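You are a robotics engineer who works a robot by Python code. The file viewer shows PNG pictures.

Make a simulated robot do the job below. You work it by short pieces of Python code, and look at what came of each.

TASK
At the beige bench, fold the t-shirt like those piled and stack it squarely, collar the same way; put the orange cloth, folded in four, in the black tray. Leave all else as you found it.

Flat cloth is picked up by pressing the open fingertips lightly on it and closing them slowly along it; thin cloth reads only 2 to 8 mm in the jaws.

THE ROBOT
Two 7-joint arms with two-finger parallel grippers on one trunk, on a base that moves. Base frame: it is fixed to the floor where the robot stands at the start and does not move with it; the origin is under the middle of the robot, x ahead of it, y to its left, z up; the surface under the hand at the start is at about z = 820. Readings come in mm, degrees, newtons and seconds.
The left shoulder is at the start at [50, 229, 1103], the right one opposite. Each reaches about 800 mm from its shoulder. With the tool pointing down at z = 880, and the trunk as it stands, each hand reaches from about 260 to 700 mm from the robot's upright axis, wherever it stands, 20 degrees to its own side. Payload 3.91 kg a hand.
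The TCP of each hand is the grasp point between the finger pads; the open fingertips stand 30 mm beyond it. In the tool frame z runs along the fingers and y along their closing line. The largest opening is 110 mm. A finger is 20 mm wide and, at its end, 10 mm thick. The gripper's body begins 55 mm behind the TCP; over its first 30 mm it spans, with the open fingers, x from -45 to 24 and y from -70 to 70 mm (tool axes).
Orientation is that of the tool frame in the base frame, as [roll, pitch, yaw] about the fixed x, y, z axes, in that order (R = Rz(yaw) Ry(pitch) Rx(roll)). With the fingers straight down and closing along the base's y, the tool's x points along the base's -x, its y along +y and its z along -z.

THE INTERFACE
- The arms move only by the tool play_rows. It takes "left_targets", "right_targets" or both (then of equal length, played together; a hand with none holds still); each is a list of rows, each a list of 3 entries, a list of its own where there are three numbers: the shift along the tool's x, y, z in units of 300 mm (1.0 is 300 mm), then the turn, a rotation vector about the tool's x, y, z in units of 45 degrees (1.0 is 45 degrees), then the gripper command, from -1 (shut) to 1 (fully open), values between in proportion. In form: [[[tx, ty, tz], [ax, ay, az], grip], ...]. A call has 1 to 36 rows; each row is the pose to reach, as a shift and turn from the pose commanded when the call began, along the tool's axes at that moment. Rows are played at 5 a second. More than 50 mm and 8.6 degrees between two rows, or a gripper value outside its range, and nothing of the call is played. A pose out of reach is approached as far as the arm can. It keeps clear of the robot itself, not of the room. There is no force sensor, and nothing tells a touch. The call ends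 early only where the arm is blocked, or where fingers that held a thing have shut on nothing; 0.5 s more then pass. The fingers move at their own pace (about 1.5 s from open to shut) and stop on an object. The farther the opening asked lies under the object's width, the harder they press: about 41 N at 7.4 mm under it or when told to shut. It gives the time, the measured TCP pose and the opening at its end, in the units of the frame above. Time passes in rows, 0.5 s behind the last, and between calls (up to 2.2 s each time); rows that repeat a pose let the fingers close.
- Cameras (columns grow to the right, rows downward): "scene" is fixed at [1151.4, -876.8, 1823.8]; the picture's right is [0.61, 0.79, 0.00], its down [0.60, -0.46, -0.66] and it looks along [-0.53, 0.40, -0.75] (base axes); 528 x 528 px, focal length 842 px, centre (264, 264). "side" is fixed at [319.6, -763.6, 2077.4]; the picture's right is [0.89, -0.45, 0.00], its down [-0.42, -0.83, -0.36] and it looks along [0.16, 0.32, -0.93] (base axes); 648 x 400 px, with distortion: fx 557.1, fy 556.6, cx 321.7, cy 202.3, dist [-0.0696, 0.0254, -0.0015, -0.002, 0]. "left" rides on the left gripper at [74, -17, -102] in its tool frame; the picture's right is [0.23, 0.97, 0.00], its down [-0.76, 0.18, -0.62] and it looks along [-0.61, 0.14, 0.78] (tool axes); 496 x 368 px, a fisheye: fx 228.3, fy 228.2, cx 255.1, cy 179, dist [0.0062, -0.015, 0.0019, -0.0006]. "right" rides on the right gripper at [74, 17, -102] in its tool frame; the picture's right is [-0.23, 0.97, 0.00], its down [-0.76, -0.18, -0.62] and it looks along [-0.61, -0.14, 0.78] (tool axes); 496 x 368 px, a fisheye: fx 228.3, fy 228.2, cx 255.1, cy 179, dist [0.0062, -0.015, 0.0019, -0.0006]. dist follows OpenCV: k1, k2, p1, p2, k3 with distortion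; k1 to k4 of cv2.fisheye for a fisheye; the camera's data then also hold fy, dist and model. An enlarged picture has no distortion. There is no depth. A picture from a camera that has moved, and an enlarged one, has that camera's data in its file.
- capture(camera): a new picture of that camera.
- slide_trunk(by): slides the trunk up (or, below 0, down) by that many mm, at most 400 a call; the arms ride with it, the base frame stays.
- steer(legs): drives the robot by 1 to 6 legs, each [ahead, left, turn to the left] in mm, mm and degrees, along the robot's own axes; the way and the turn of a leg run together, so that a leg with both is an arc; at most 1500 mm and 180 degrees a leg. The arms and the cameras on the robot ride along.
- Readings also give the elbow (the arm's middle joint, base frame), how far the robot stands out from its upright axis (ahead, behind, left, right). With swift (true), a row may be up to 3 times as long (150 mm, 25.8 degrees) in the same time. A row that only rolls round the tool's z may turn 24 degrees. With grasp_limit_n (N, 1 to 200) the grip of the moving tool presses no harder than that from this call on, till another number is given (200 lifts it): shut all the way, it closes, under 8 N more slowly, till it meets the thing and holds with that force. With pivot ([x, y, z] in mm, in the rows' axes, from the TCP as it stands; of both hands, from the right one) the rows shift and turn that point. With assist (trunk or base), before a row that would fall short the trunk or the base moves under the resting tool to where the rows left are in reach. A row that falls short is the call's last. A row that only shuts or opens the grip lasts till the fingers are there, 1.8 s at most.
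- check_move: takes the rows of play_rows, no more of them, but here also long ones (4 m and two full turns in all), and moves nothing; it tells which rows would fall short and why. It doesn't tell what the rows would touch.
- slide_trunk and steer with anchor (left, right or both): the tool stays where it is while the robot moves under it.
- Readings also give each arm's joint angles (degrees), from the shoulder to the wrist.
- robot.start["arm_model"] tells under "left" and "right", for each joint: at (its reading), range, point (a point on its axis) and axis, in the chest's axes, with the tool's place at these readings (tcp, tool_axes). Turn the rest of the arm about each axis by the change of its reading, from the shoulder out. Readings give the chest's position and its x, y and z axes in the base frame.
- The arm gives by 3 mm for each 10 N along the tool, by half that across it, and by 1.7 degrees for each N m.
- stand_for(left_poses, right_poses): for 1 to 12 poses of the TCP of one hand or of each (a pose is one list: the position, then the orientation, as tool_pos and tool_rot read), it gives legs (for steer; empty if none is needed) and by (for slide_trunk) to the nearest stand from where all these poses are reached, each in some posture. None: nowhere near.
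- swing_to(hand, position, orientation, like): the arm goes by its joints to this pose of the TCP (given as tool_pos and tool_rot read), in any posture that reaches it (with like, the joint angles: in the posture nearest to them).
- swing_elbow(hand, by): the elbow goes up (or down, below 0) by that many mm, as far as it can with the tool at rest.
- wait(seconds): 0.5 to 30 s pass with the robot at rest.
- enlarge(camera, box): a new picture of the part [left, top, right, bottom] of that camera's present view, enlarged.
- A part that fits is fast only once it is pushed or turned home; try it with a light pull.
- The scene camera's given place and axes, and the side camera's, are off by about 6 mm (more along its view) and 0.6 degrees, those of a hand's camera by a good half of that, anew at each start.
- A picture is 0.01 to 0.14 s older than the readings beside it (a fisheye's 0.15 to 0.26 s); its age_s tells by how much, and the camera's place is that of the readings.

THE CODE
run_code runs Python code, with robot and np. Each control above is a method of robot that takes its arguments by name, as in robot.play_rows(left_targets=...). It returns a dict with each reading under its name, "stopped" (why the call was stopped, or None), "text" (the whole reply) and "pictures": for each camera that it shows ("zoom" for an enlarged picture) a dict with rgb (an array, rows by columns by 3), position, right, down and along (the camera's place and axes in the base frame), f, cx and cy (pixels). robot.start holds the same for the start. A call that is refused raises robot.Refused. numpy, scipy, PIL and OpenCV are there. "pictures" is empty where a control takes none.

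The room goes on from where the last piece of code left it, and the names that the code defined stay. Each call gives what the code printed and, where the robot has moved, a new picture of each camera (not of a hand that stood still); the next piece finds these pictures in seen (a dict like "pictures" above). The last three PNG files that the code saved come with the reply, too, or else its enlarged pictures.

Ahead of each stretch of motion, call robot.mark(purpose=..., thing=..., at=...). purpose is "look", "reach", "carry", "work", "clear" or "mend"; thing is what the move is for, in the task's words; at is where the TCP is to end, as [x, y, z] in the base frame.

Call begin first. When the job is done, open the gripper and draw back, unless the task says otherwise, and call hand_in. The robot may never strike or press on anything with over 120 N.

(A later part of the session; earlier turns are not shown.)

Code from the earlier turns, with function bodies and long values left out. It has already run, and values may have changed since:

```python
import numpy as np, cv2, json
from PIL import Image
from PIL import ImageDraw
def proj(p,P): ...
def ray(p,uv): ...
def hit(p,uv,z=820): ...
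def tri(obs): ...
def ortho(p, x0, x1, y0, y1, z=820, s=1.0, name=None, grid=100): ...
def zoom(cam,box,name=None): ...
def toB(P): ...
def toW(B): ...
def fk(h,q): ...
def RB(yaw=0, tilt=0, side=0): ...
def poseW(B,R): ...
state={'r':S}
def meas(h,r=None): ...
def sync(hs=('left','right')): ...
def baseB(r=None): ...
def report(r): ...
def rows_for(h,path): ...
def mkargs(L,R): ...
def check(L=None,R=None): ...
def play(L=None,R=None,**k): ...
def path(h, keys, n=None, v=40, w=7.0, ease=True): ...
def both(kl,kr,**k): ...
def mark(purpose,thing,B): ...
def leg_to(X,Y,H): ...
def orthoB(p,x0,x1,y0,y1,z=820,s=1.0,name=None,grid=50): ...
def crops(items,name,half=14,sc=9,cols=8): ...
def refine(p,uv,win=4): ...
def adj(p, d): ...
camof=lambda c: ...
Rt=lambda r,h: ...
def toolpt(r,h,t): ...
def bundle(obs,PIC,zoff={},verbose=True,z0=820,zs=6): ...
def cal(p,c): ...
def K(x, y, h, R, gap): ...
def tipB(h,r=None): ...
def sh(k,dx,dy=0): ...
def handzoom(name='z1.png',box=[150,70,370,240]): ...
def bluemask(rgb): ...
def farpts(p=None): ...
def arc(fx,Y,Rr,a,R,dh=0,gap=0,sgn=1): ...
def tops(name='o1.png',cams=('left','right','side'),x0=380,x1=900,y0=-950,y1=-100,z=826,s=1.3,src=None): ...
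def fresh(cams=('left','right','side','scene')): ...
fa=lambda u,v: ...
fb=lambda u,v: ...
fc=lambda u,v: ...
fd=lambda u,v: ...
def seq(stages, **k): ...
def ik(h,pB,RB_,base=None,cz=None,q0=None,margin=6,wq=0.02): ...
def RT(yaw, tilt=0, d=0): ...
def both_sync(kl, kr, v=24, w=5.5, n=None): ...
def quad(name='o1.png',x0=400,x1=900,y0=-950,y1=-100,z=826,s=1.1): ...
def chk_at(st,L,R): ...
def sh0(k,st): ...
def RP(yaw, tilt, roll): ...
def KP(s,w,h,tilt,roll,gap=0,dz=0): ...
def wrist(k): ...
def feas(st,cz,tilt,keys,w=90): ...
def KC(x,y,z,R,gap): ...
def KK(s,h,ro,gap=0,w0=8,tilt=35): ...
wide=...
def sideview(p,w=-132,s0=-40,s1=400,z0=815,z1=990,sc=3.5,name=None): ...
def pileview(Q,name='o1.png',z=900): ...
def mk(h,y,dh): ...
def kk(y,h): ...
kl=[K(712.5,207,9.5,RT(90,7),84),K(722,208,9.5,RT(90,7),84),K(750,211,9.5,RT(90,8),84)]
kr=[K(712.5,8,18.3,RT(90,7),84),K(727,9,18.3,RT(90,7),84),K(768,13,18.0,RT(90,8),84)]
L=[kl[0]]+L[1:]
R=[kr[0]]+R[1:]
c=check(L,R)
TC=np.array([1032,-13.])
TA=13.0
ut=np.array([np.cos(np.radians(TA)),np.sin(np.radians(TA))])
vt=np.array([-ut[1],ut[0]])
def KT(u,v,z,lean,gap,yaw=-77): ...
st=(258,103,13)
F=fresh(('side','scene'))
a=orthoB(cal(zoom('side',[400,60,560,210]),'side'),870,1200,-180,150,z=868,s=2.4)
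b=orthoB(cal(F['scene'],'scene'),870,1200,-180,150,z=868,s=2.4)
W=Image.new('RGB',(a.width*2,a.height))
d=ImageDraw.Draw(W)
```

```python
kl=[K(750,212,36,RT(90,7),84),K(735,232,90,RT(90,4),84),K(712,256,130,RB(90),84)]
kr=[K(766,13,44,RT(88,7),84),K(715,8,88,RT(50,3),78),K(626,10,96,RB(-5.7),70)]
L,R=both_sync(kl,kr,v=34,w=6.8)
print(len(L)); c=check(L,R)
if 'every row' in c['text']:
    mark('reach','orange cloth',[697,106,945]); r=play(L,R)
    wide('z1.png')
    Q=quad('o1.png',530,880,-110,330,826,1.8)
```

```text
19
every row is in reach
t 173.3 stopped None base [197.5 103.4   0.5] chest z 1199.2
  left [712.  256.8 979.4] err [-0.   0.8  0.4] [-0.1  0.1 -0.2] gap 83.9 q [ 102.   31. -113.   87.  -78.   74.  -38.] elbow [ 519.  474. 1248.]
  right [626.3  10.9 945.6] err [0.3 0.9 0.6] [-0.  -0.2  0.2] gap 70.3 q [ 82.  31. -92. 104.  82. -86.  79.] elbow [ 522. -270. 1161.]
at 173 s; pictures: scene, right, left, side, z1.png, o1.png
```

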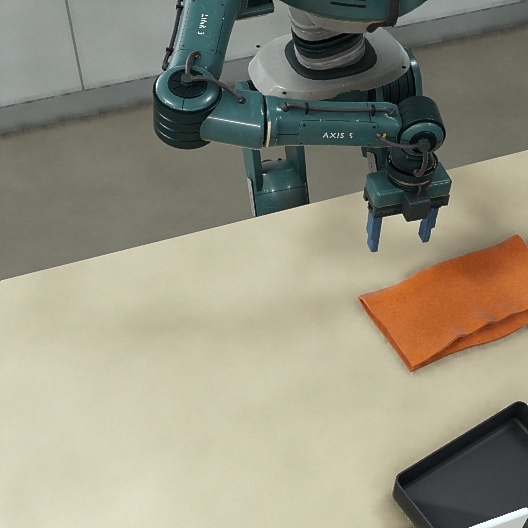

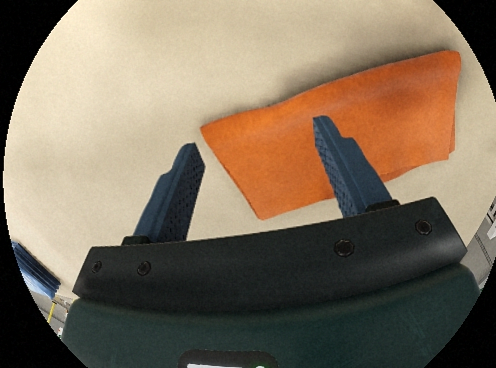

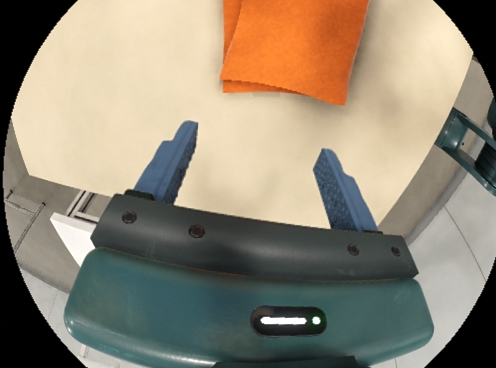

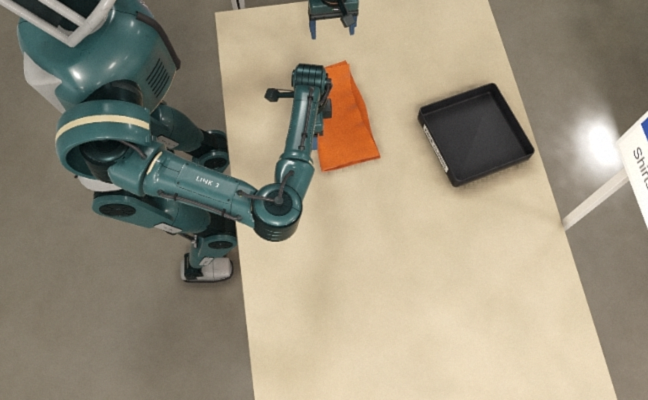

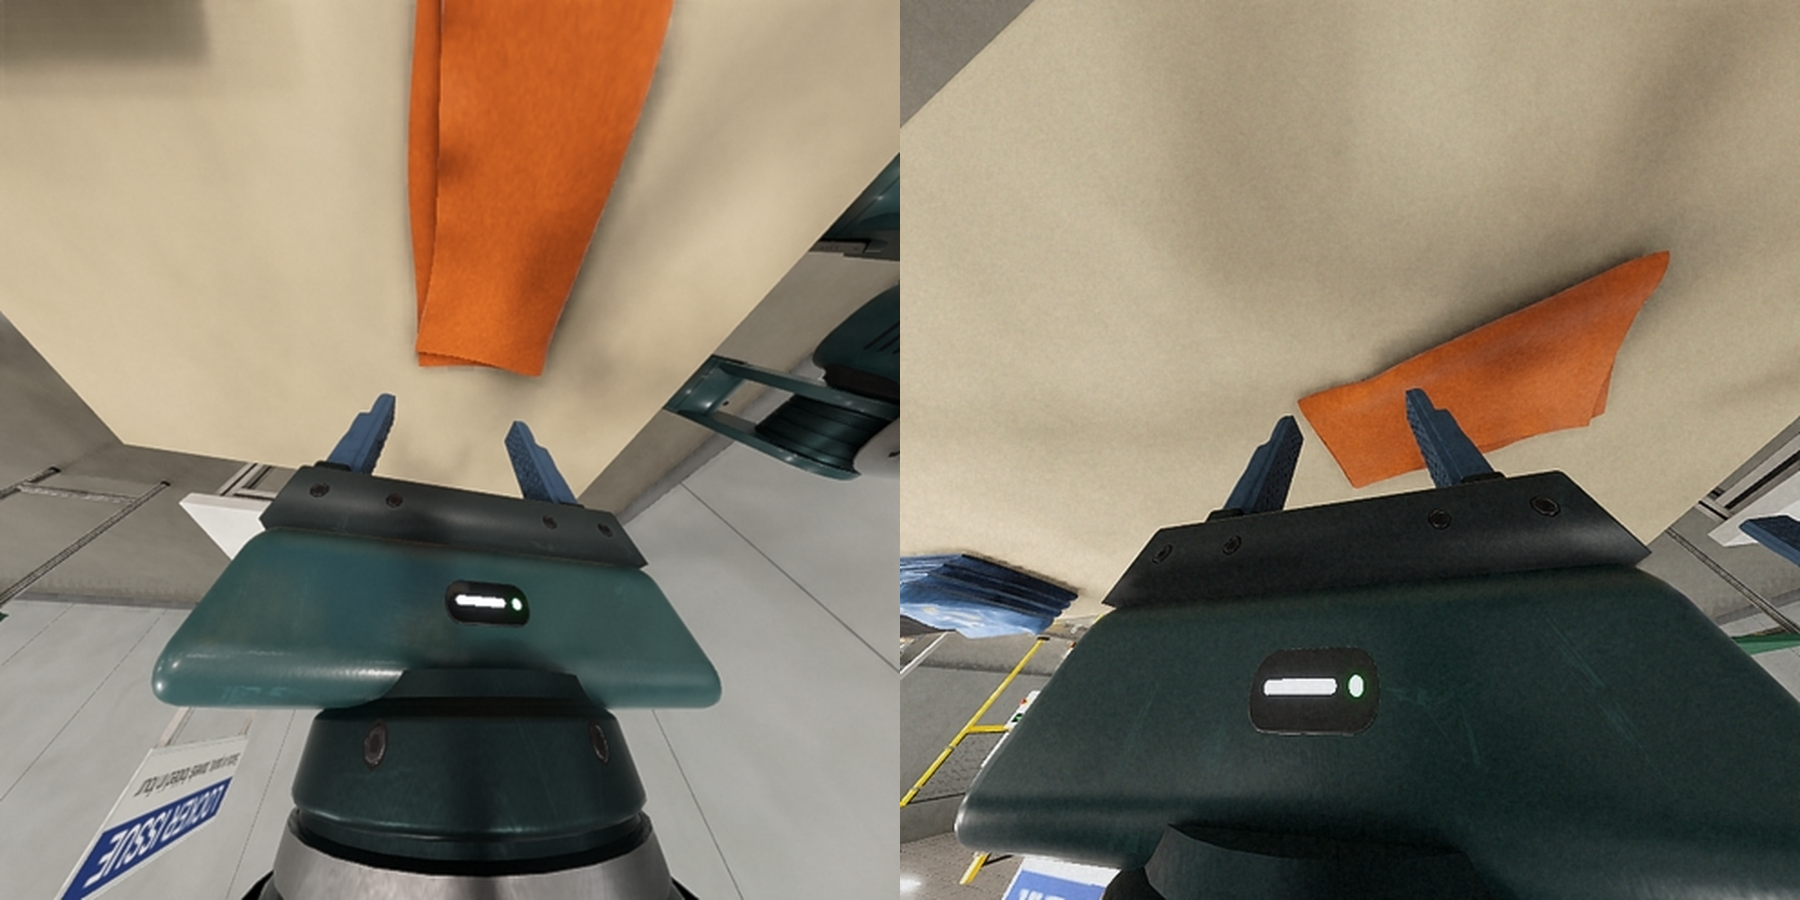

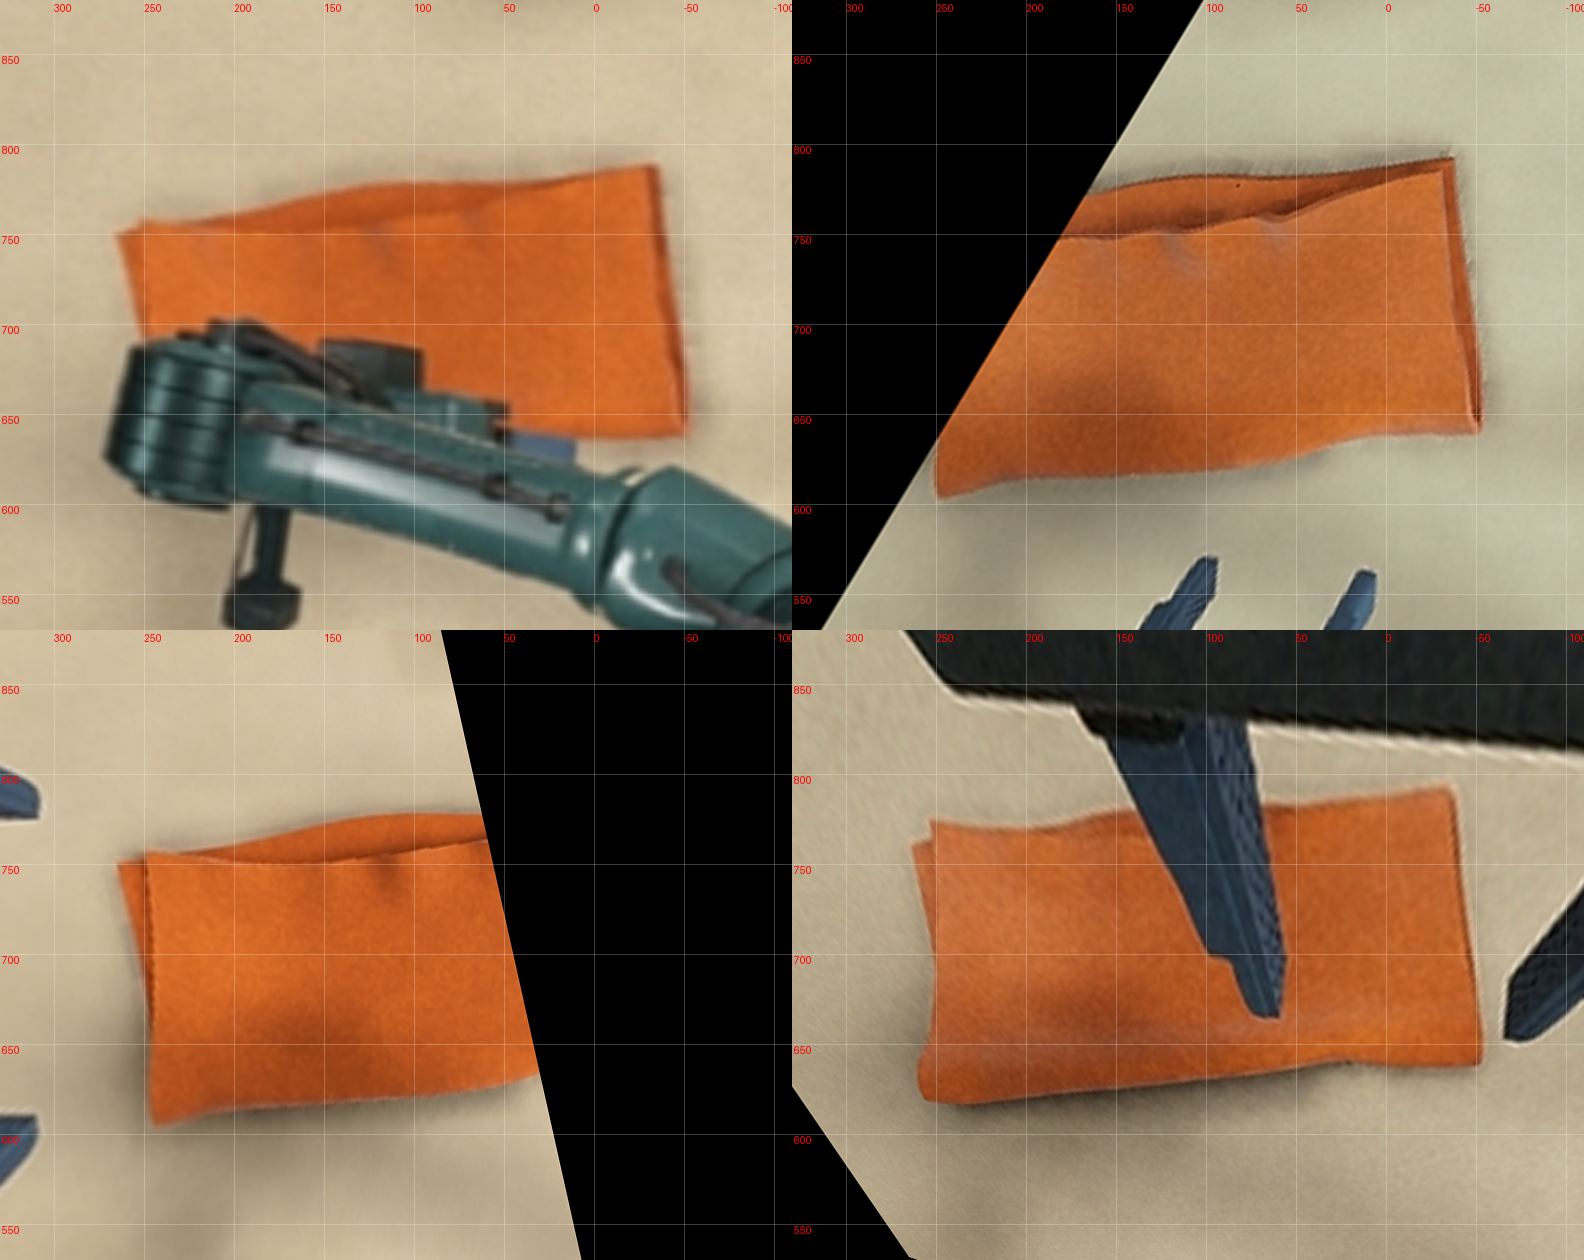

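```python
mark('reach','orange cloth',[697,106,945])
r=robot.steer(legs=[leg_to(258,103,13)]); state['r']=r; sync(); report(r); print(r['text'][:200] if r['stopped'] else '')
Q=quad('o1.png',530,880,-110,330,826,1.8)
wide('z1.png')
```

```text
t 174.8 stopped None base [260.4 100.9  12.5] chest z 1199.1
  left [727.  363.8 978.8] err [0. 0. 0.] [0. 0. 0.] gap 83.9 q [ 102.   31. -113.   87.  -78.   74.  -38.] elbow [ 492.  534. 1248.]
  right [696.2 104.9 945.3] err [0. 0. 0.] [0. 0. 0.] gap 70.3 q [ 82.  31. -92. 104.  82. -86.  79.] elbow [ 655. -192. 1161.]
at 175 s; pictures: scene, right, left, side, o1.png, z1.png
```

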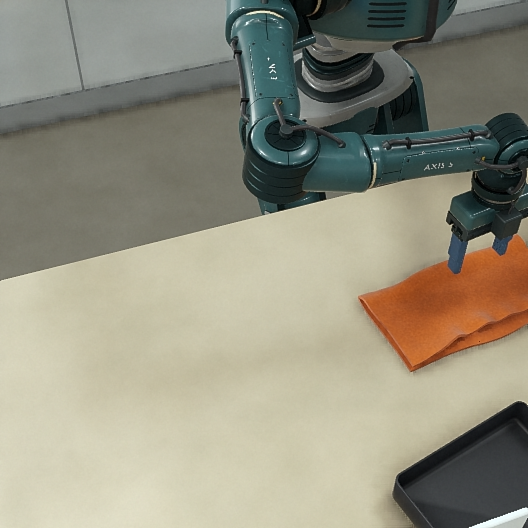

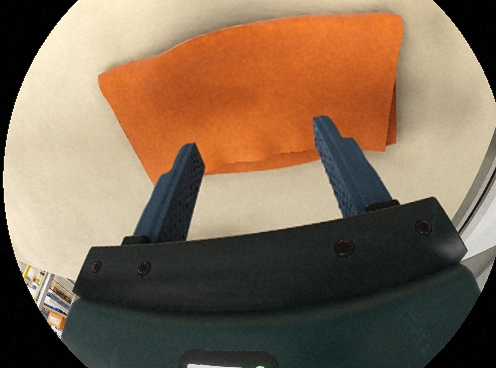

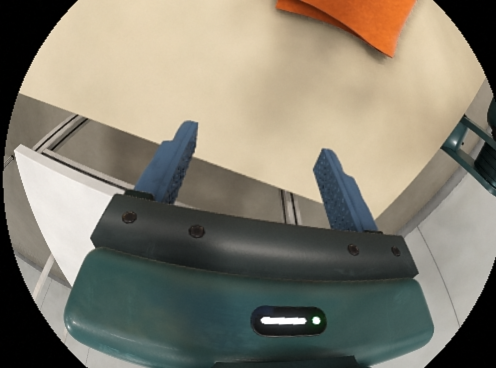

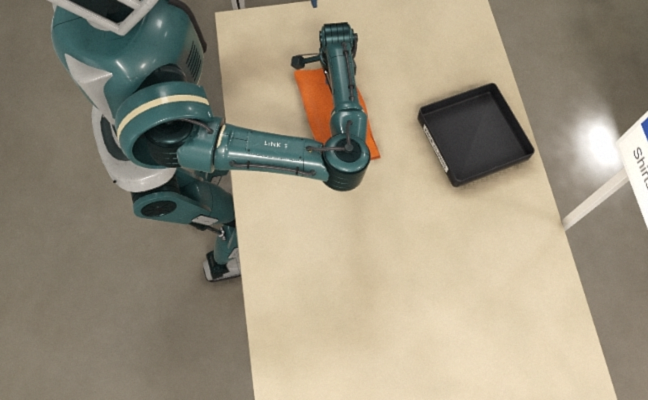

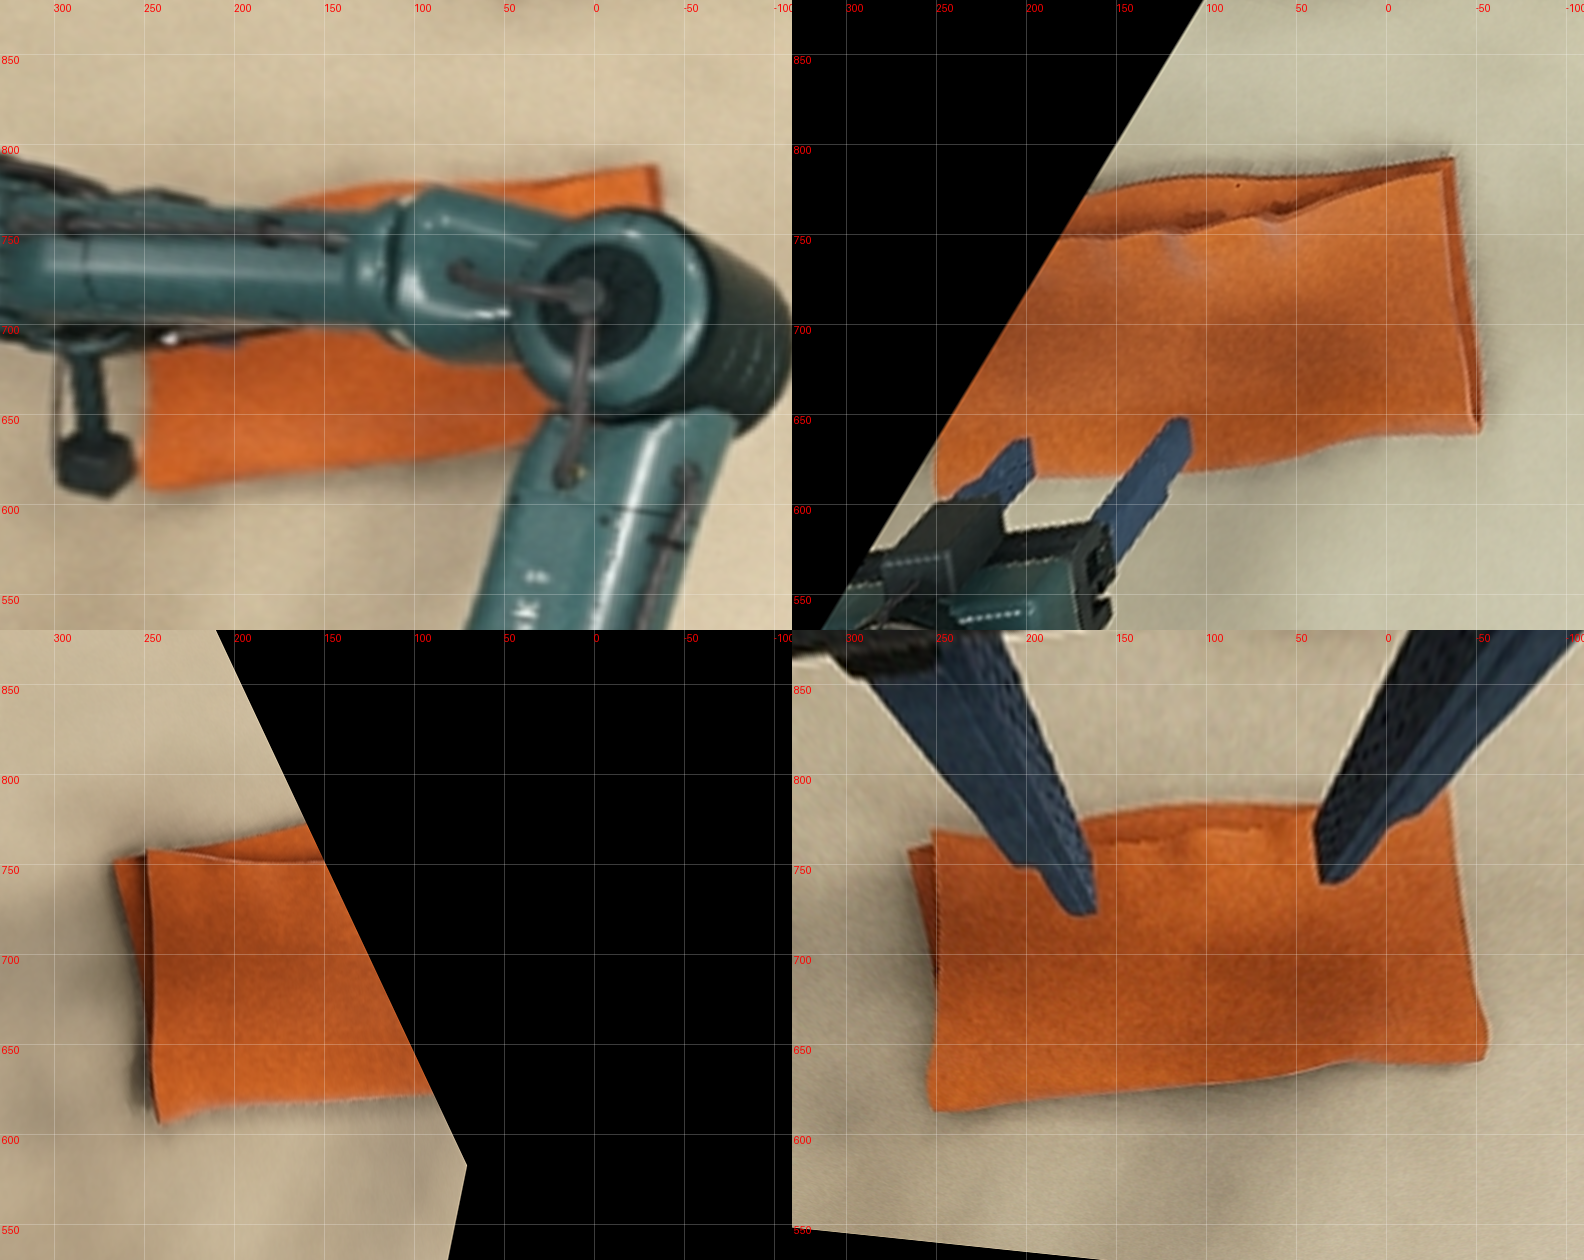

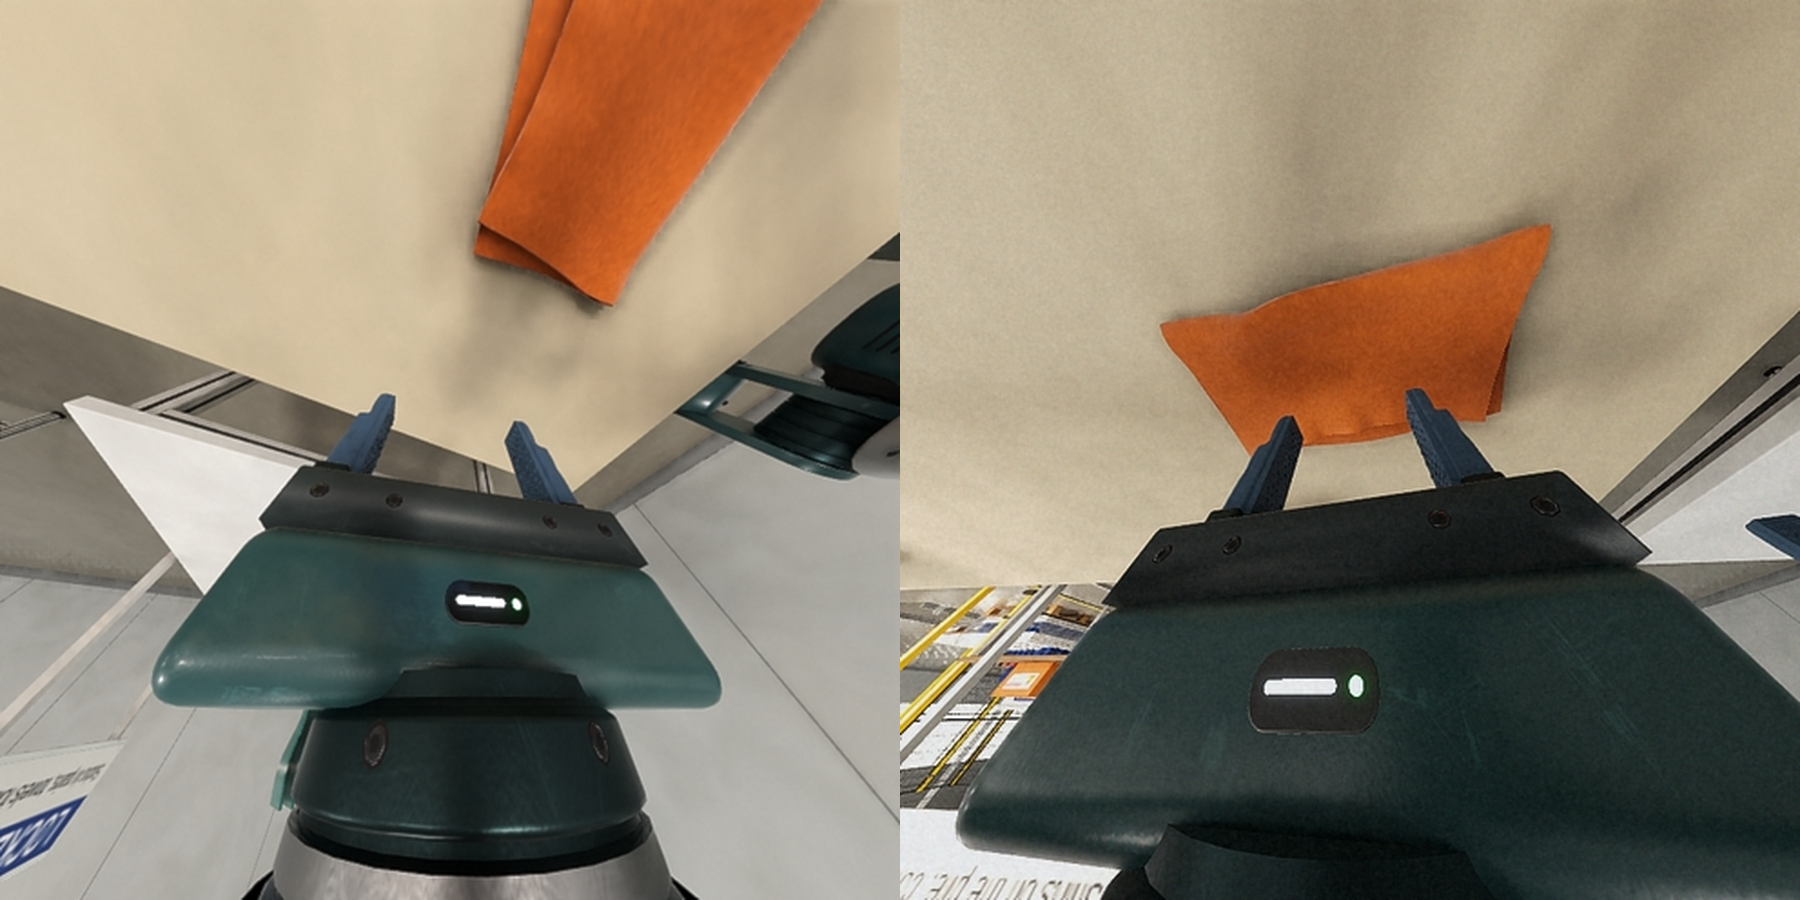

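```python
R6=RB(6.0)
P=path('right',[K(699,103.8,40,R6,70),K(700,103.5,16,R6,70)],v=26)+[K(700,103.5,11,R6,70),K(700,103.5,7,R6,70)]
c=check(None,P)
if 'every row' in c['text']:
    mark('reach','orange cloth',P[-1][0]); r=play(None,P); print(tipB('right'))
    Q=quad('o1.png',530,880,-110,330,826,1.8)
    Image.fromarray(zoom('scene',[350,220,528,398])['rgb']).resize((1000,1000),Image.LANCZOS).save('s2.png')
```

```text
every row is in reach
t 176.3 stopped None base [260.7 100.9  12.5] chest z 1199.3
  left [726.5 363.5 979.9] err [-0.5 -0.3  1.1] [ 0.  -0.1  0. ] gap 83.9 q [ 102.   31. -113.   87.  -78.   74.  -38.] elbow [ 492.  533. 1248.]
  right [699.9 103.6 860.2] err [-0.1  0.1  4.2] [ 0.  -0.3  0.2] gap 70.2 q [ 73.  29. -96.  98.  73. -78.  78.] elbow [ 648. -185. 1117.]
[700.  103.6 830.2]
at 176 s; pictures: scene, right, side, o1.png, s2.png
```

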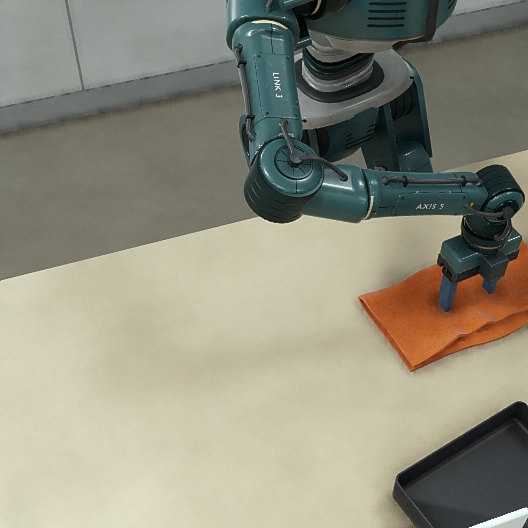

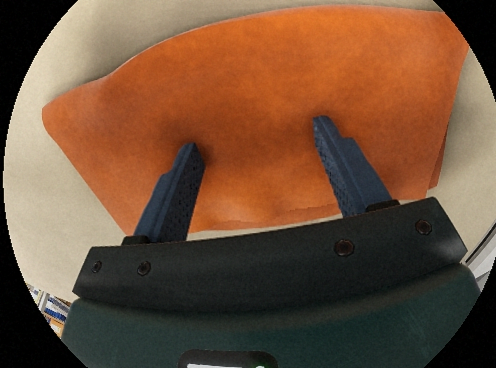

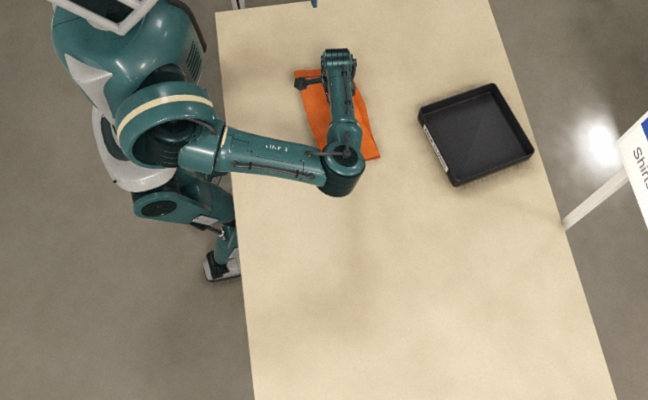

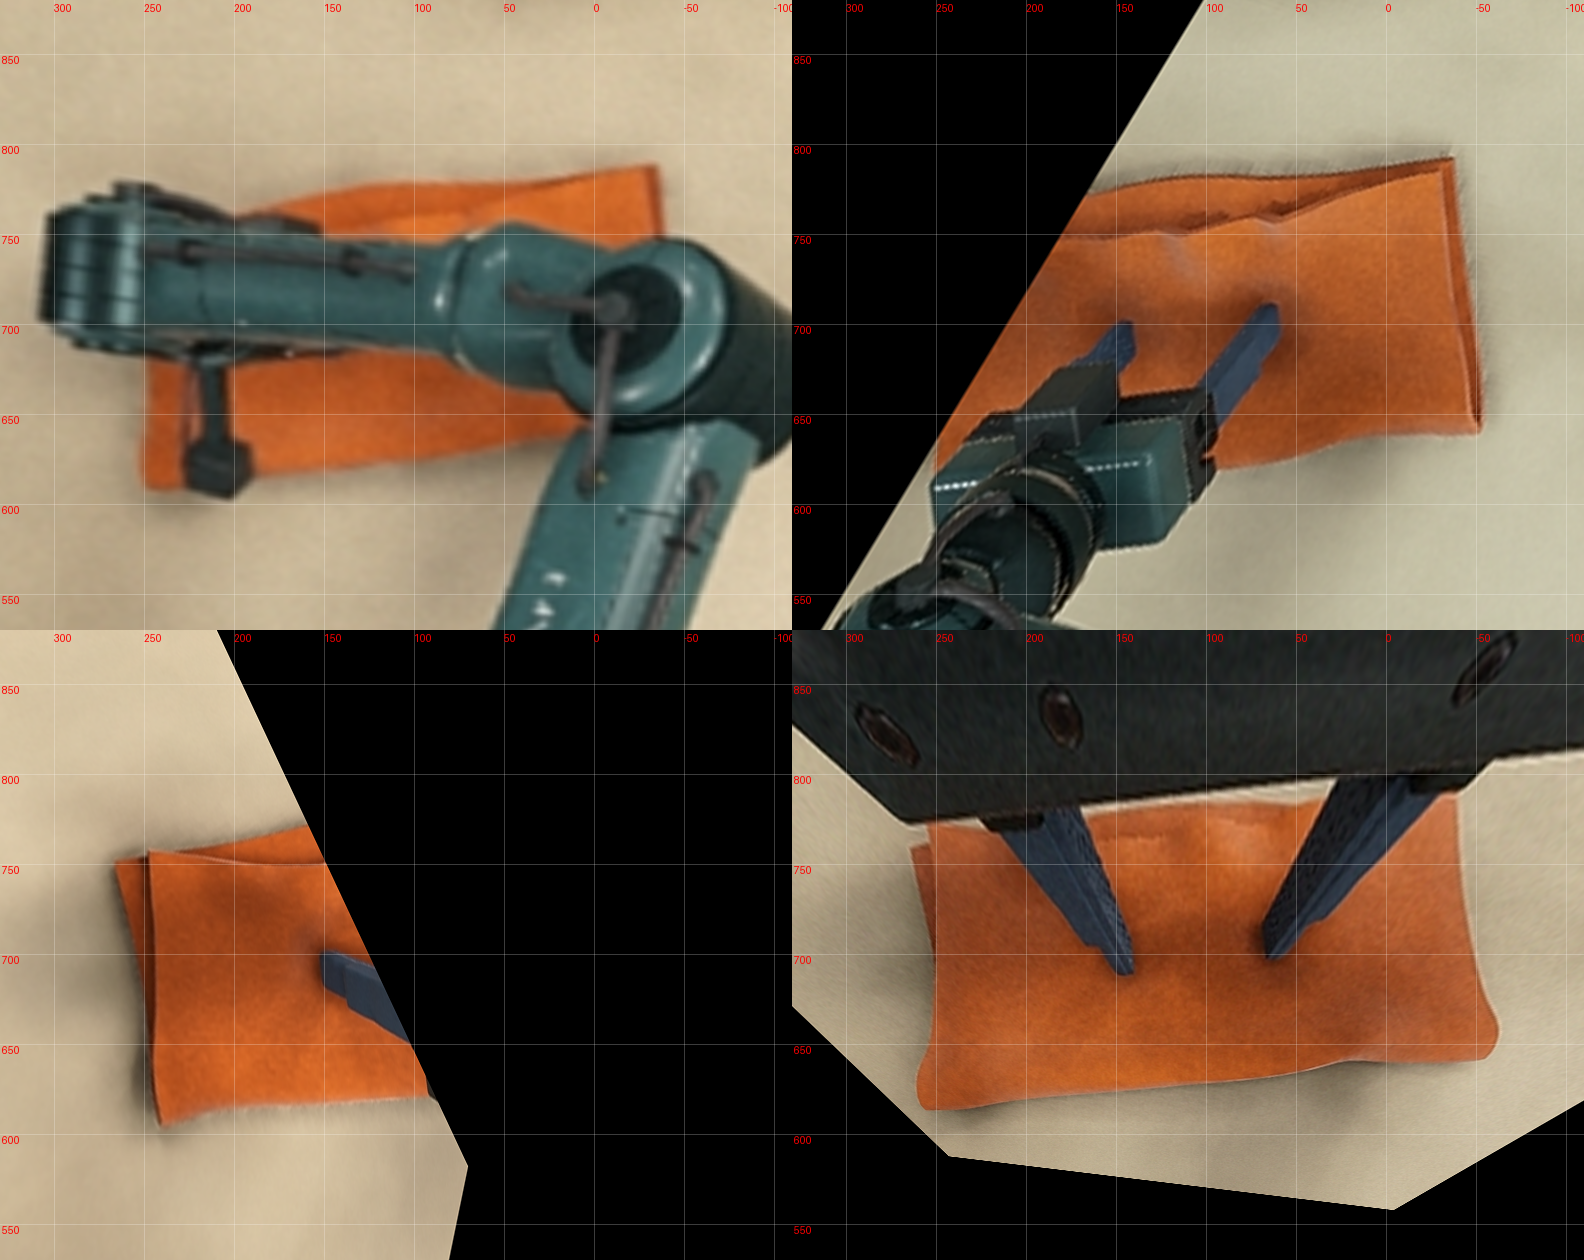

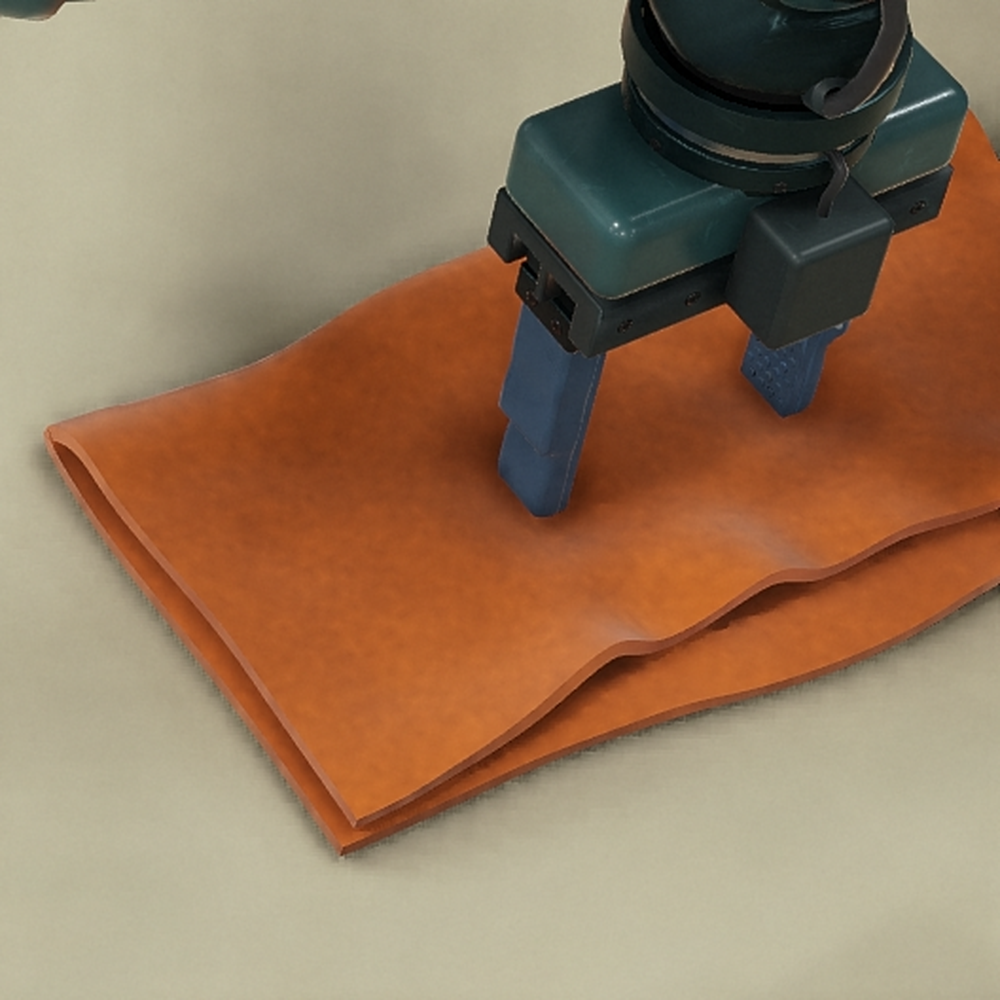

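```python
P=[K(700,103.5,7.5,R6,g) for g in(64,58,52,46,40,34)]
mark('work','orange cloth',P[-1][0]); r=play(None,P); print(tipB('right'))
Q=quad('o1.png',530,880,-110,330,826,1.8)
Image.fromarray(zoom('scene',[350,220,528,398])['rgb']).resize((1000,1000),Image.LANCZOS).save('s2.png')
```

```text
t 178.8 stopped None base [260.7 100.9  12.5] chest z 1198.7
  left [726.4 363.7 979.7] err [-0.6 -0.1  0.9] [0. 0. 0.] gap 83.9 q [ 102.   31. -113.   87.  -78.   74.  -38.] elbow [ 492.  534. 1248.]
  right [700.3 104.7 860.6] err [0.3 1.2 4.1] [ 0.4 -0.1  0.2] gap 33.4 q [ 75.  29. -97.  98.  74. -77.  78.] elbow [ 650. -184. 1121.]
[700.4 104.9 830.6]
at 179 s; pictures: scene, right, side, o1.png, s2.png
```

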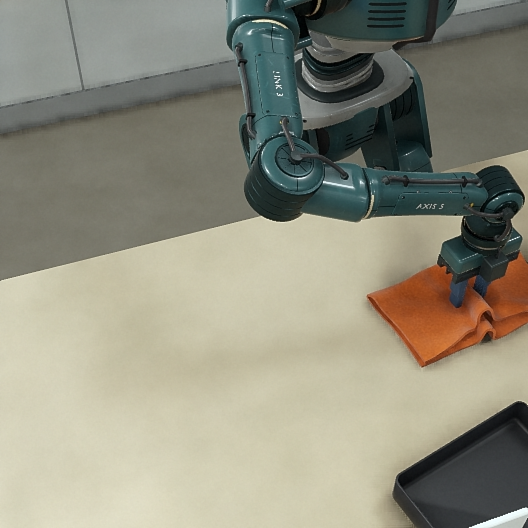

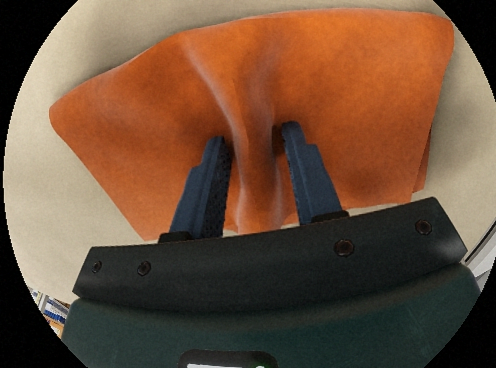

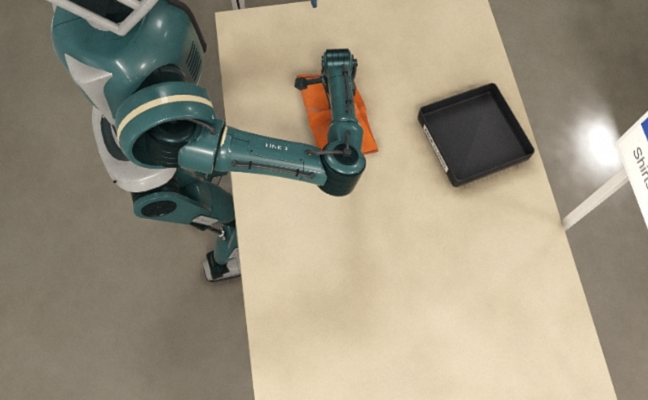

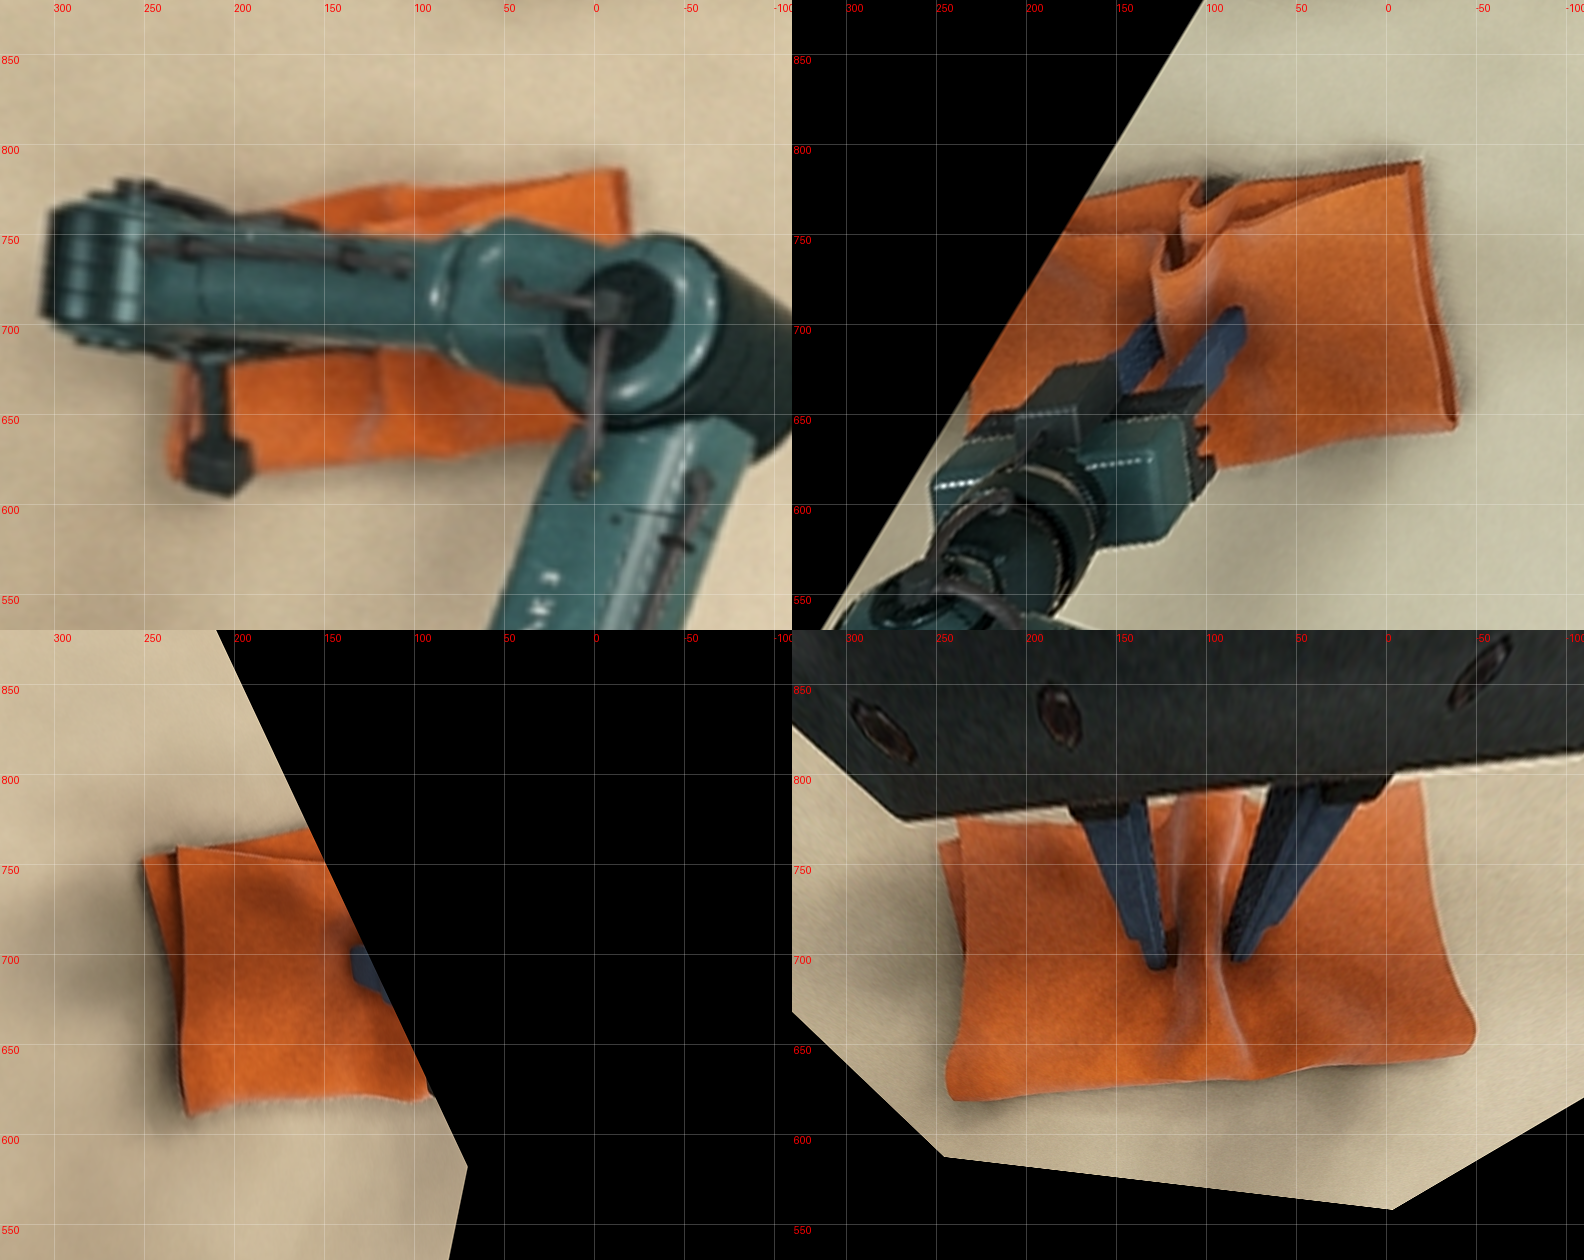

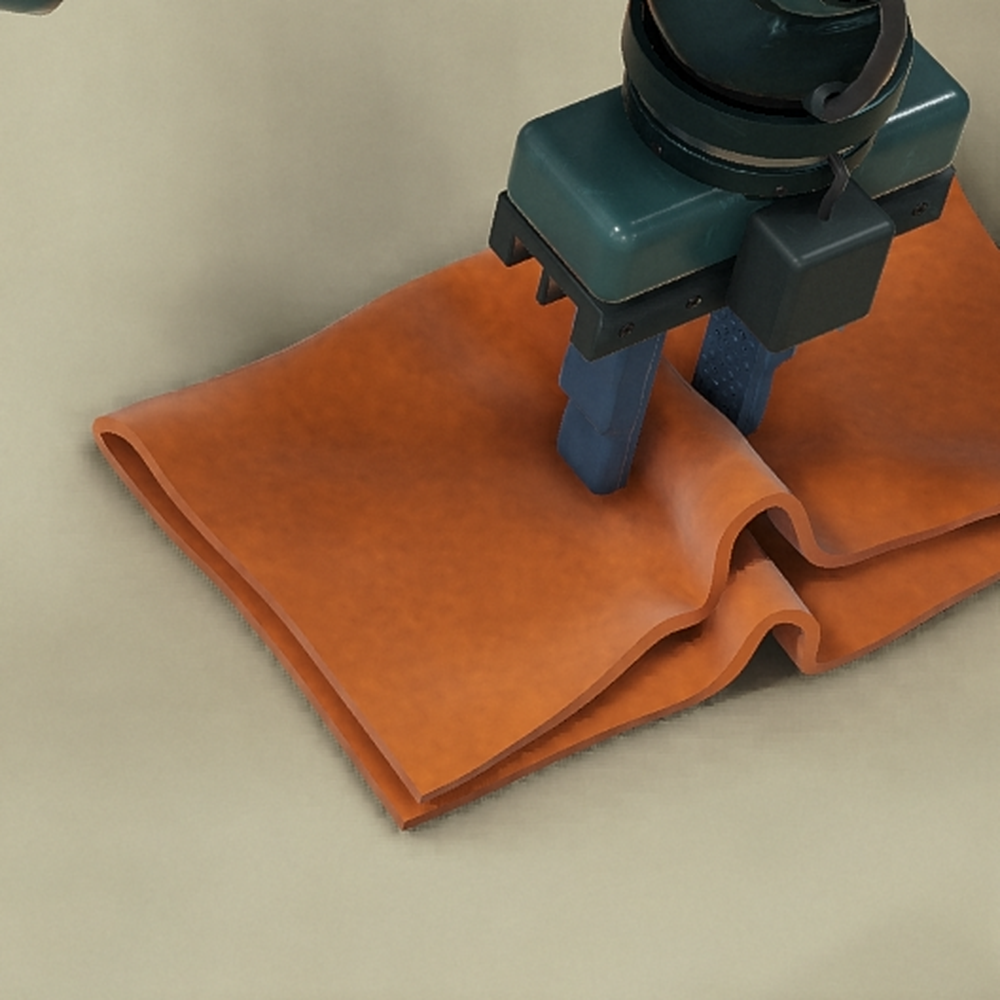

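```python
P=[K(700,103.5,7.5,R6,g) for g in(28,22,16,10)]+[K(700,103.5,8.5,R6,0)]
mark('work','orange cloth',K(700,103.5,160,R6,0)[0]); r=play(None,P); print(tipB('right'))
Image.fromarray(zoom('scene',[350,220,528,398])['rgb']).resize((1000,1000),Image.LANCZOS).save('s1.png')
if r['right_finger_gap']>6:
    P=path('right',[K(700,103.5,60,R6,0),K(702,103,120,R6,0),K(712,100,168,RB(2),0)],v=20)
    c=check(None,P)
    if 'every row' in c['text']:
        r=play(None,P)
Image.fromarray(zoom('scene',[350,170,528,348])['rgb']).resize((1000,1000),Image.LANCZOS).save('s2.png')
wide('z1.png')
```

```text
t 181.1 stopped None base [260.7 100.9  12.5] chest z 1198.8
  left [726.6 363.6 979.8] err [-0.5 -0.2  1. ] [0. 0. 0.] gap 83.9 q [ 102.   31. -113.   87.  -78.   74.  -38.] elbow [ 492.  534. 1248.]
  right [700.5 105.  861.1] err [0.5 1.5 3.6] [ 0.1 -0.1  0. ] gap 10.9 q [ 75.  29. -97.  98.  74. -77.  78.] elbow [ 651. -183. 1122.]
[700.5 105.  831.1]
every row is in reach
t 184.3 stopped None base [260.7 100.9  12.5] chest z 1199.2
  left [726.9 363.8 979.6] err [-0.1  0.1  0.8] [0. 0. 0.] gap 83.9 q [ 102.   31. -113.   87.  -78.   74.  -38.] elbow [ 492.  534. 1248.]
  right [ 712.3   99.7 1016.3] err [ 0.3 -0.3 -0.7] [-0.   0.2  0.2] gap 10.3 q [ 88.  32. -87. 103.  89. -93.  81.] elbow [ 657. -196. 1193.]
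at 186 s; pictures: scene, right, side, s1.png, s2.png, z1.png
```

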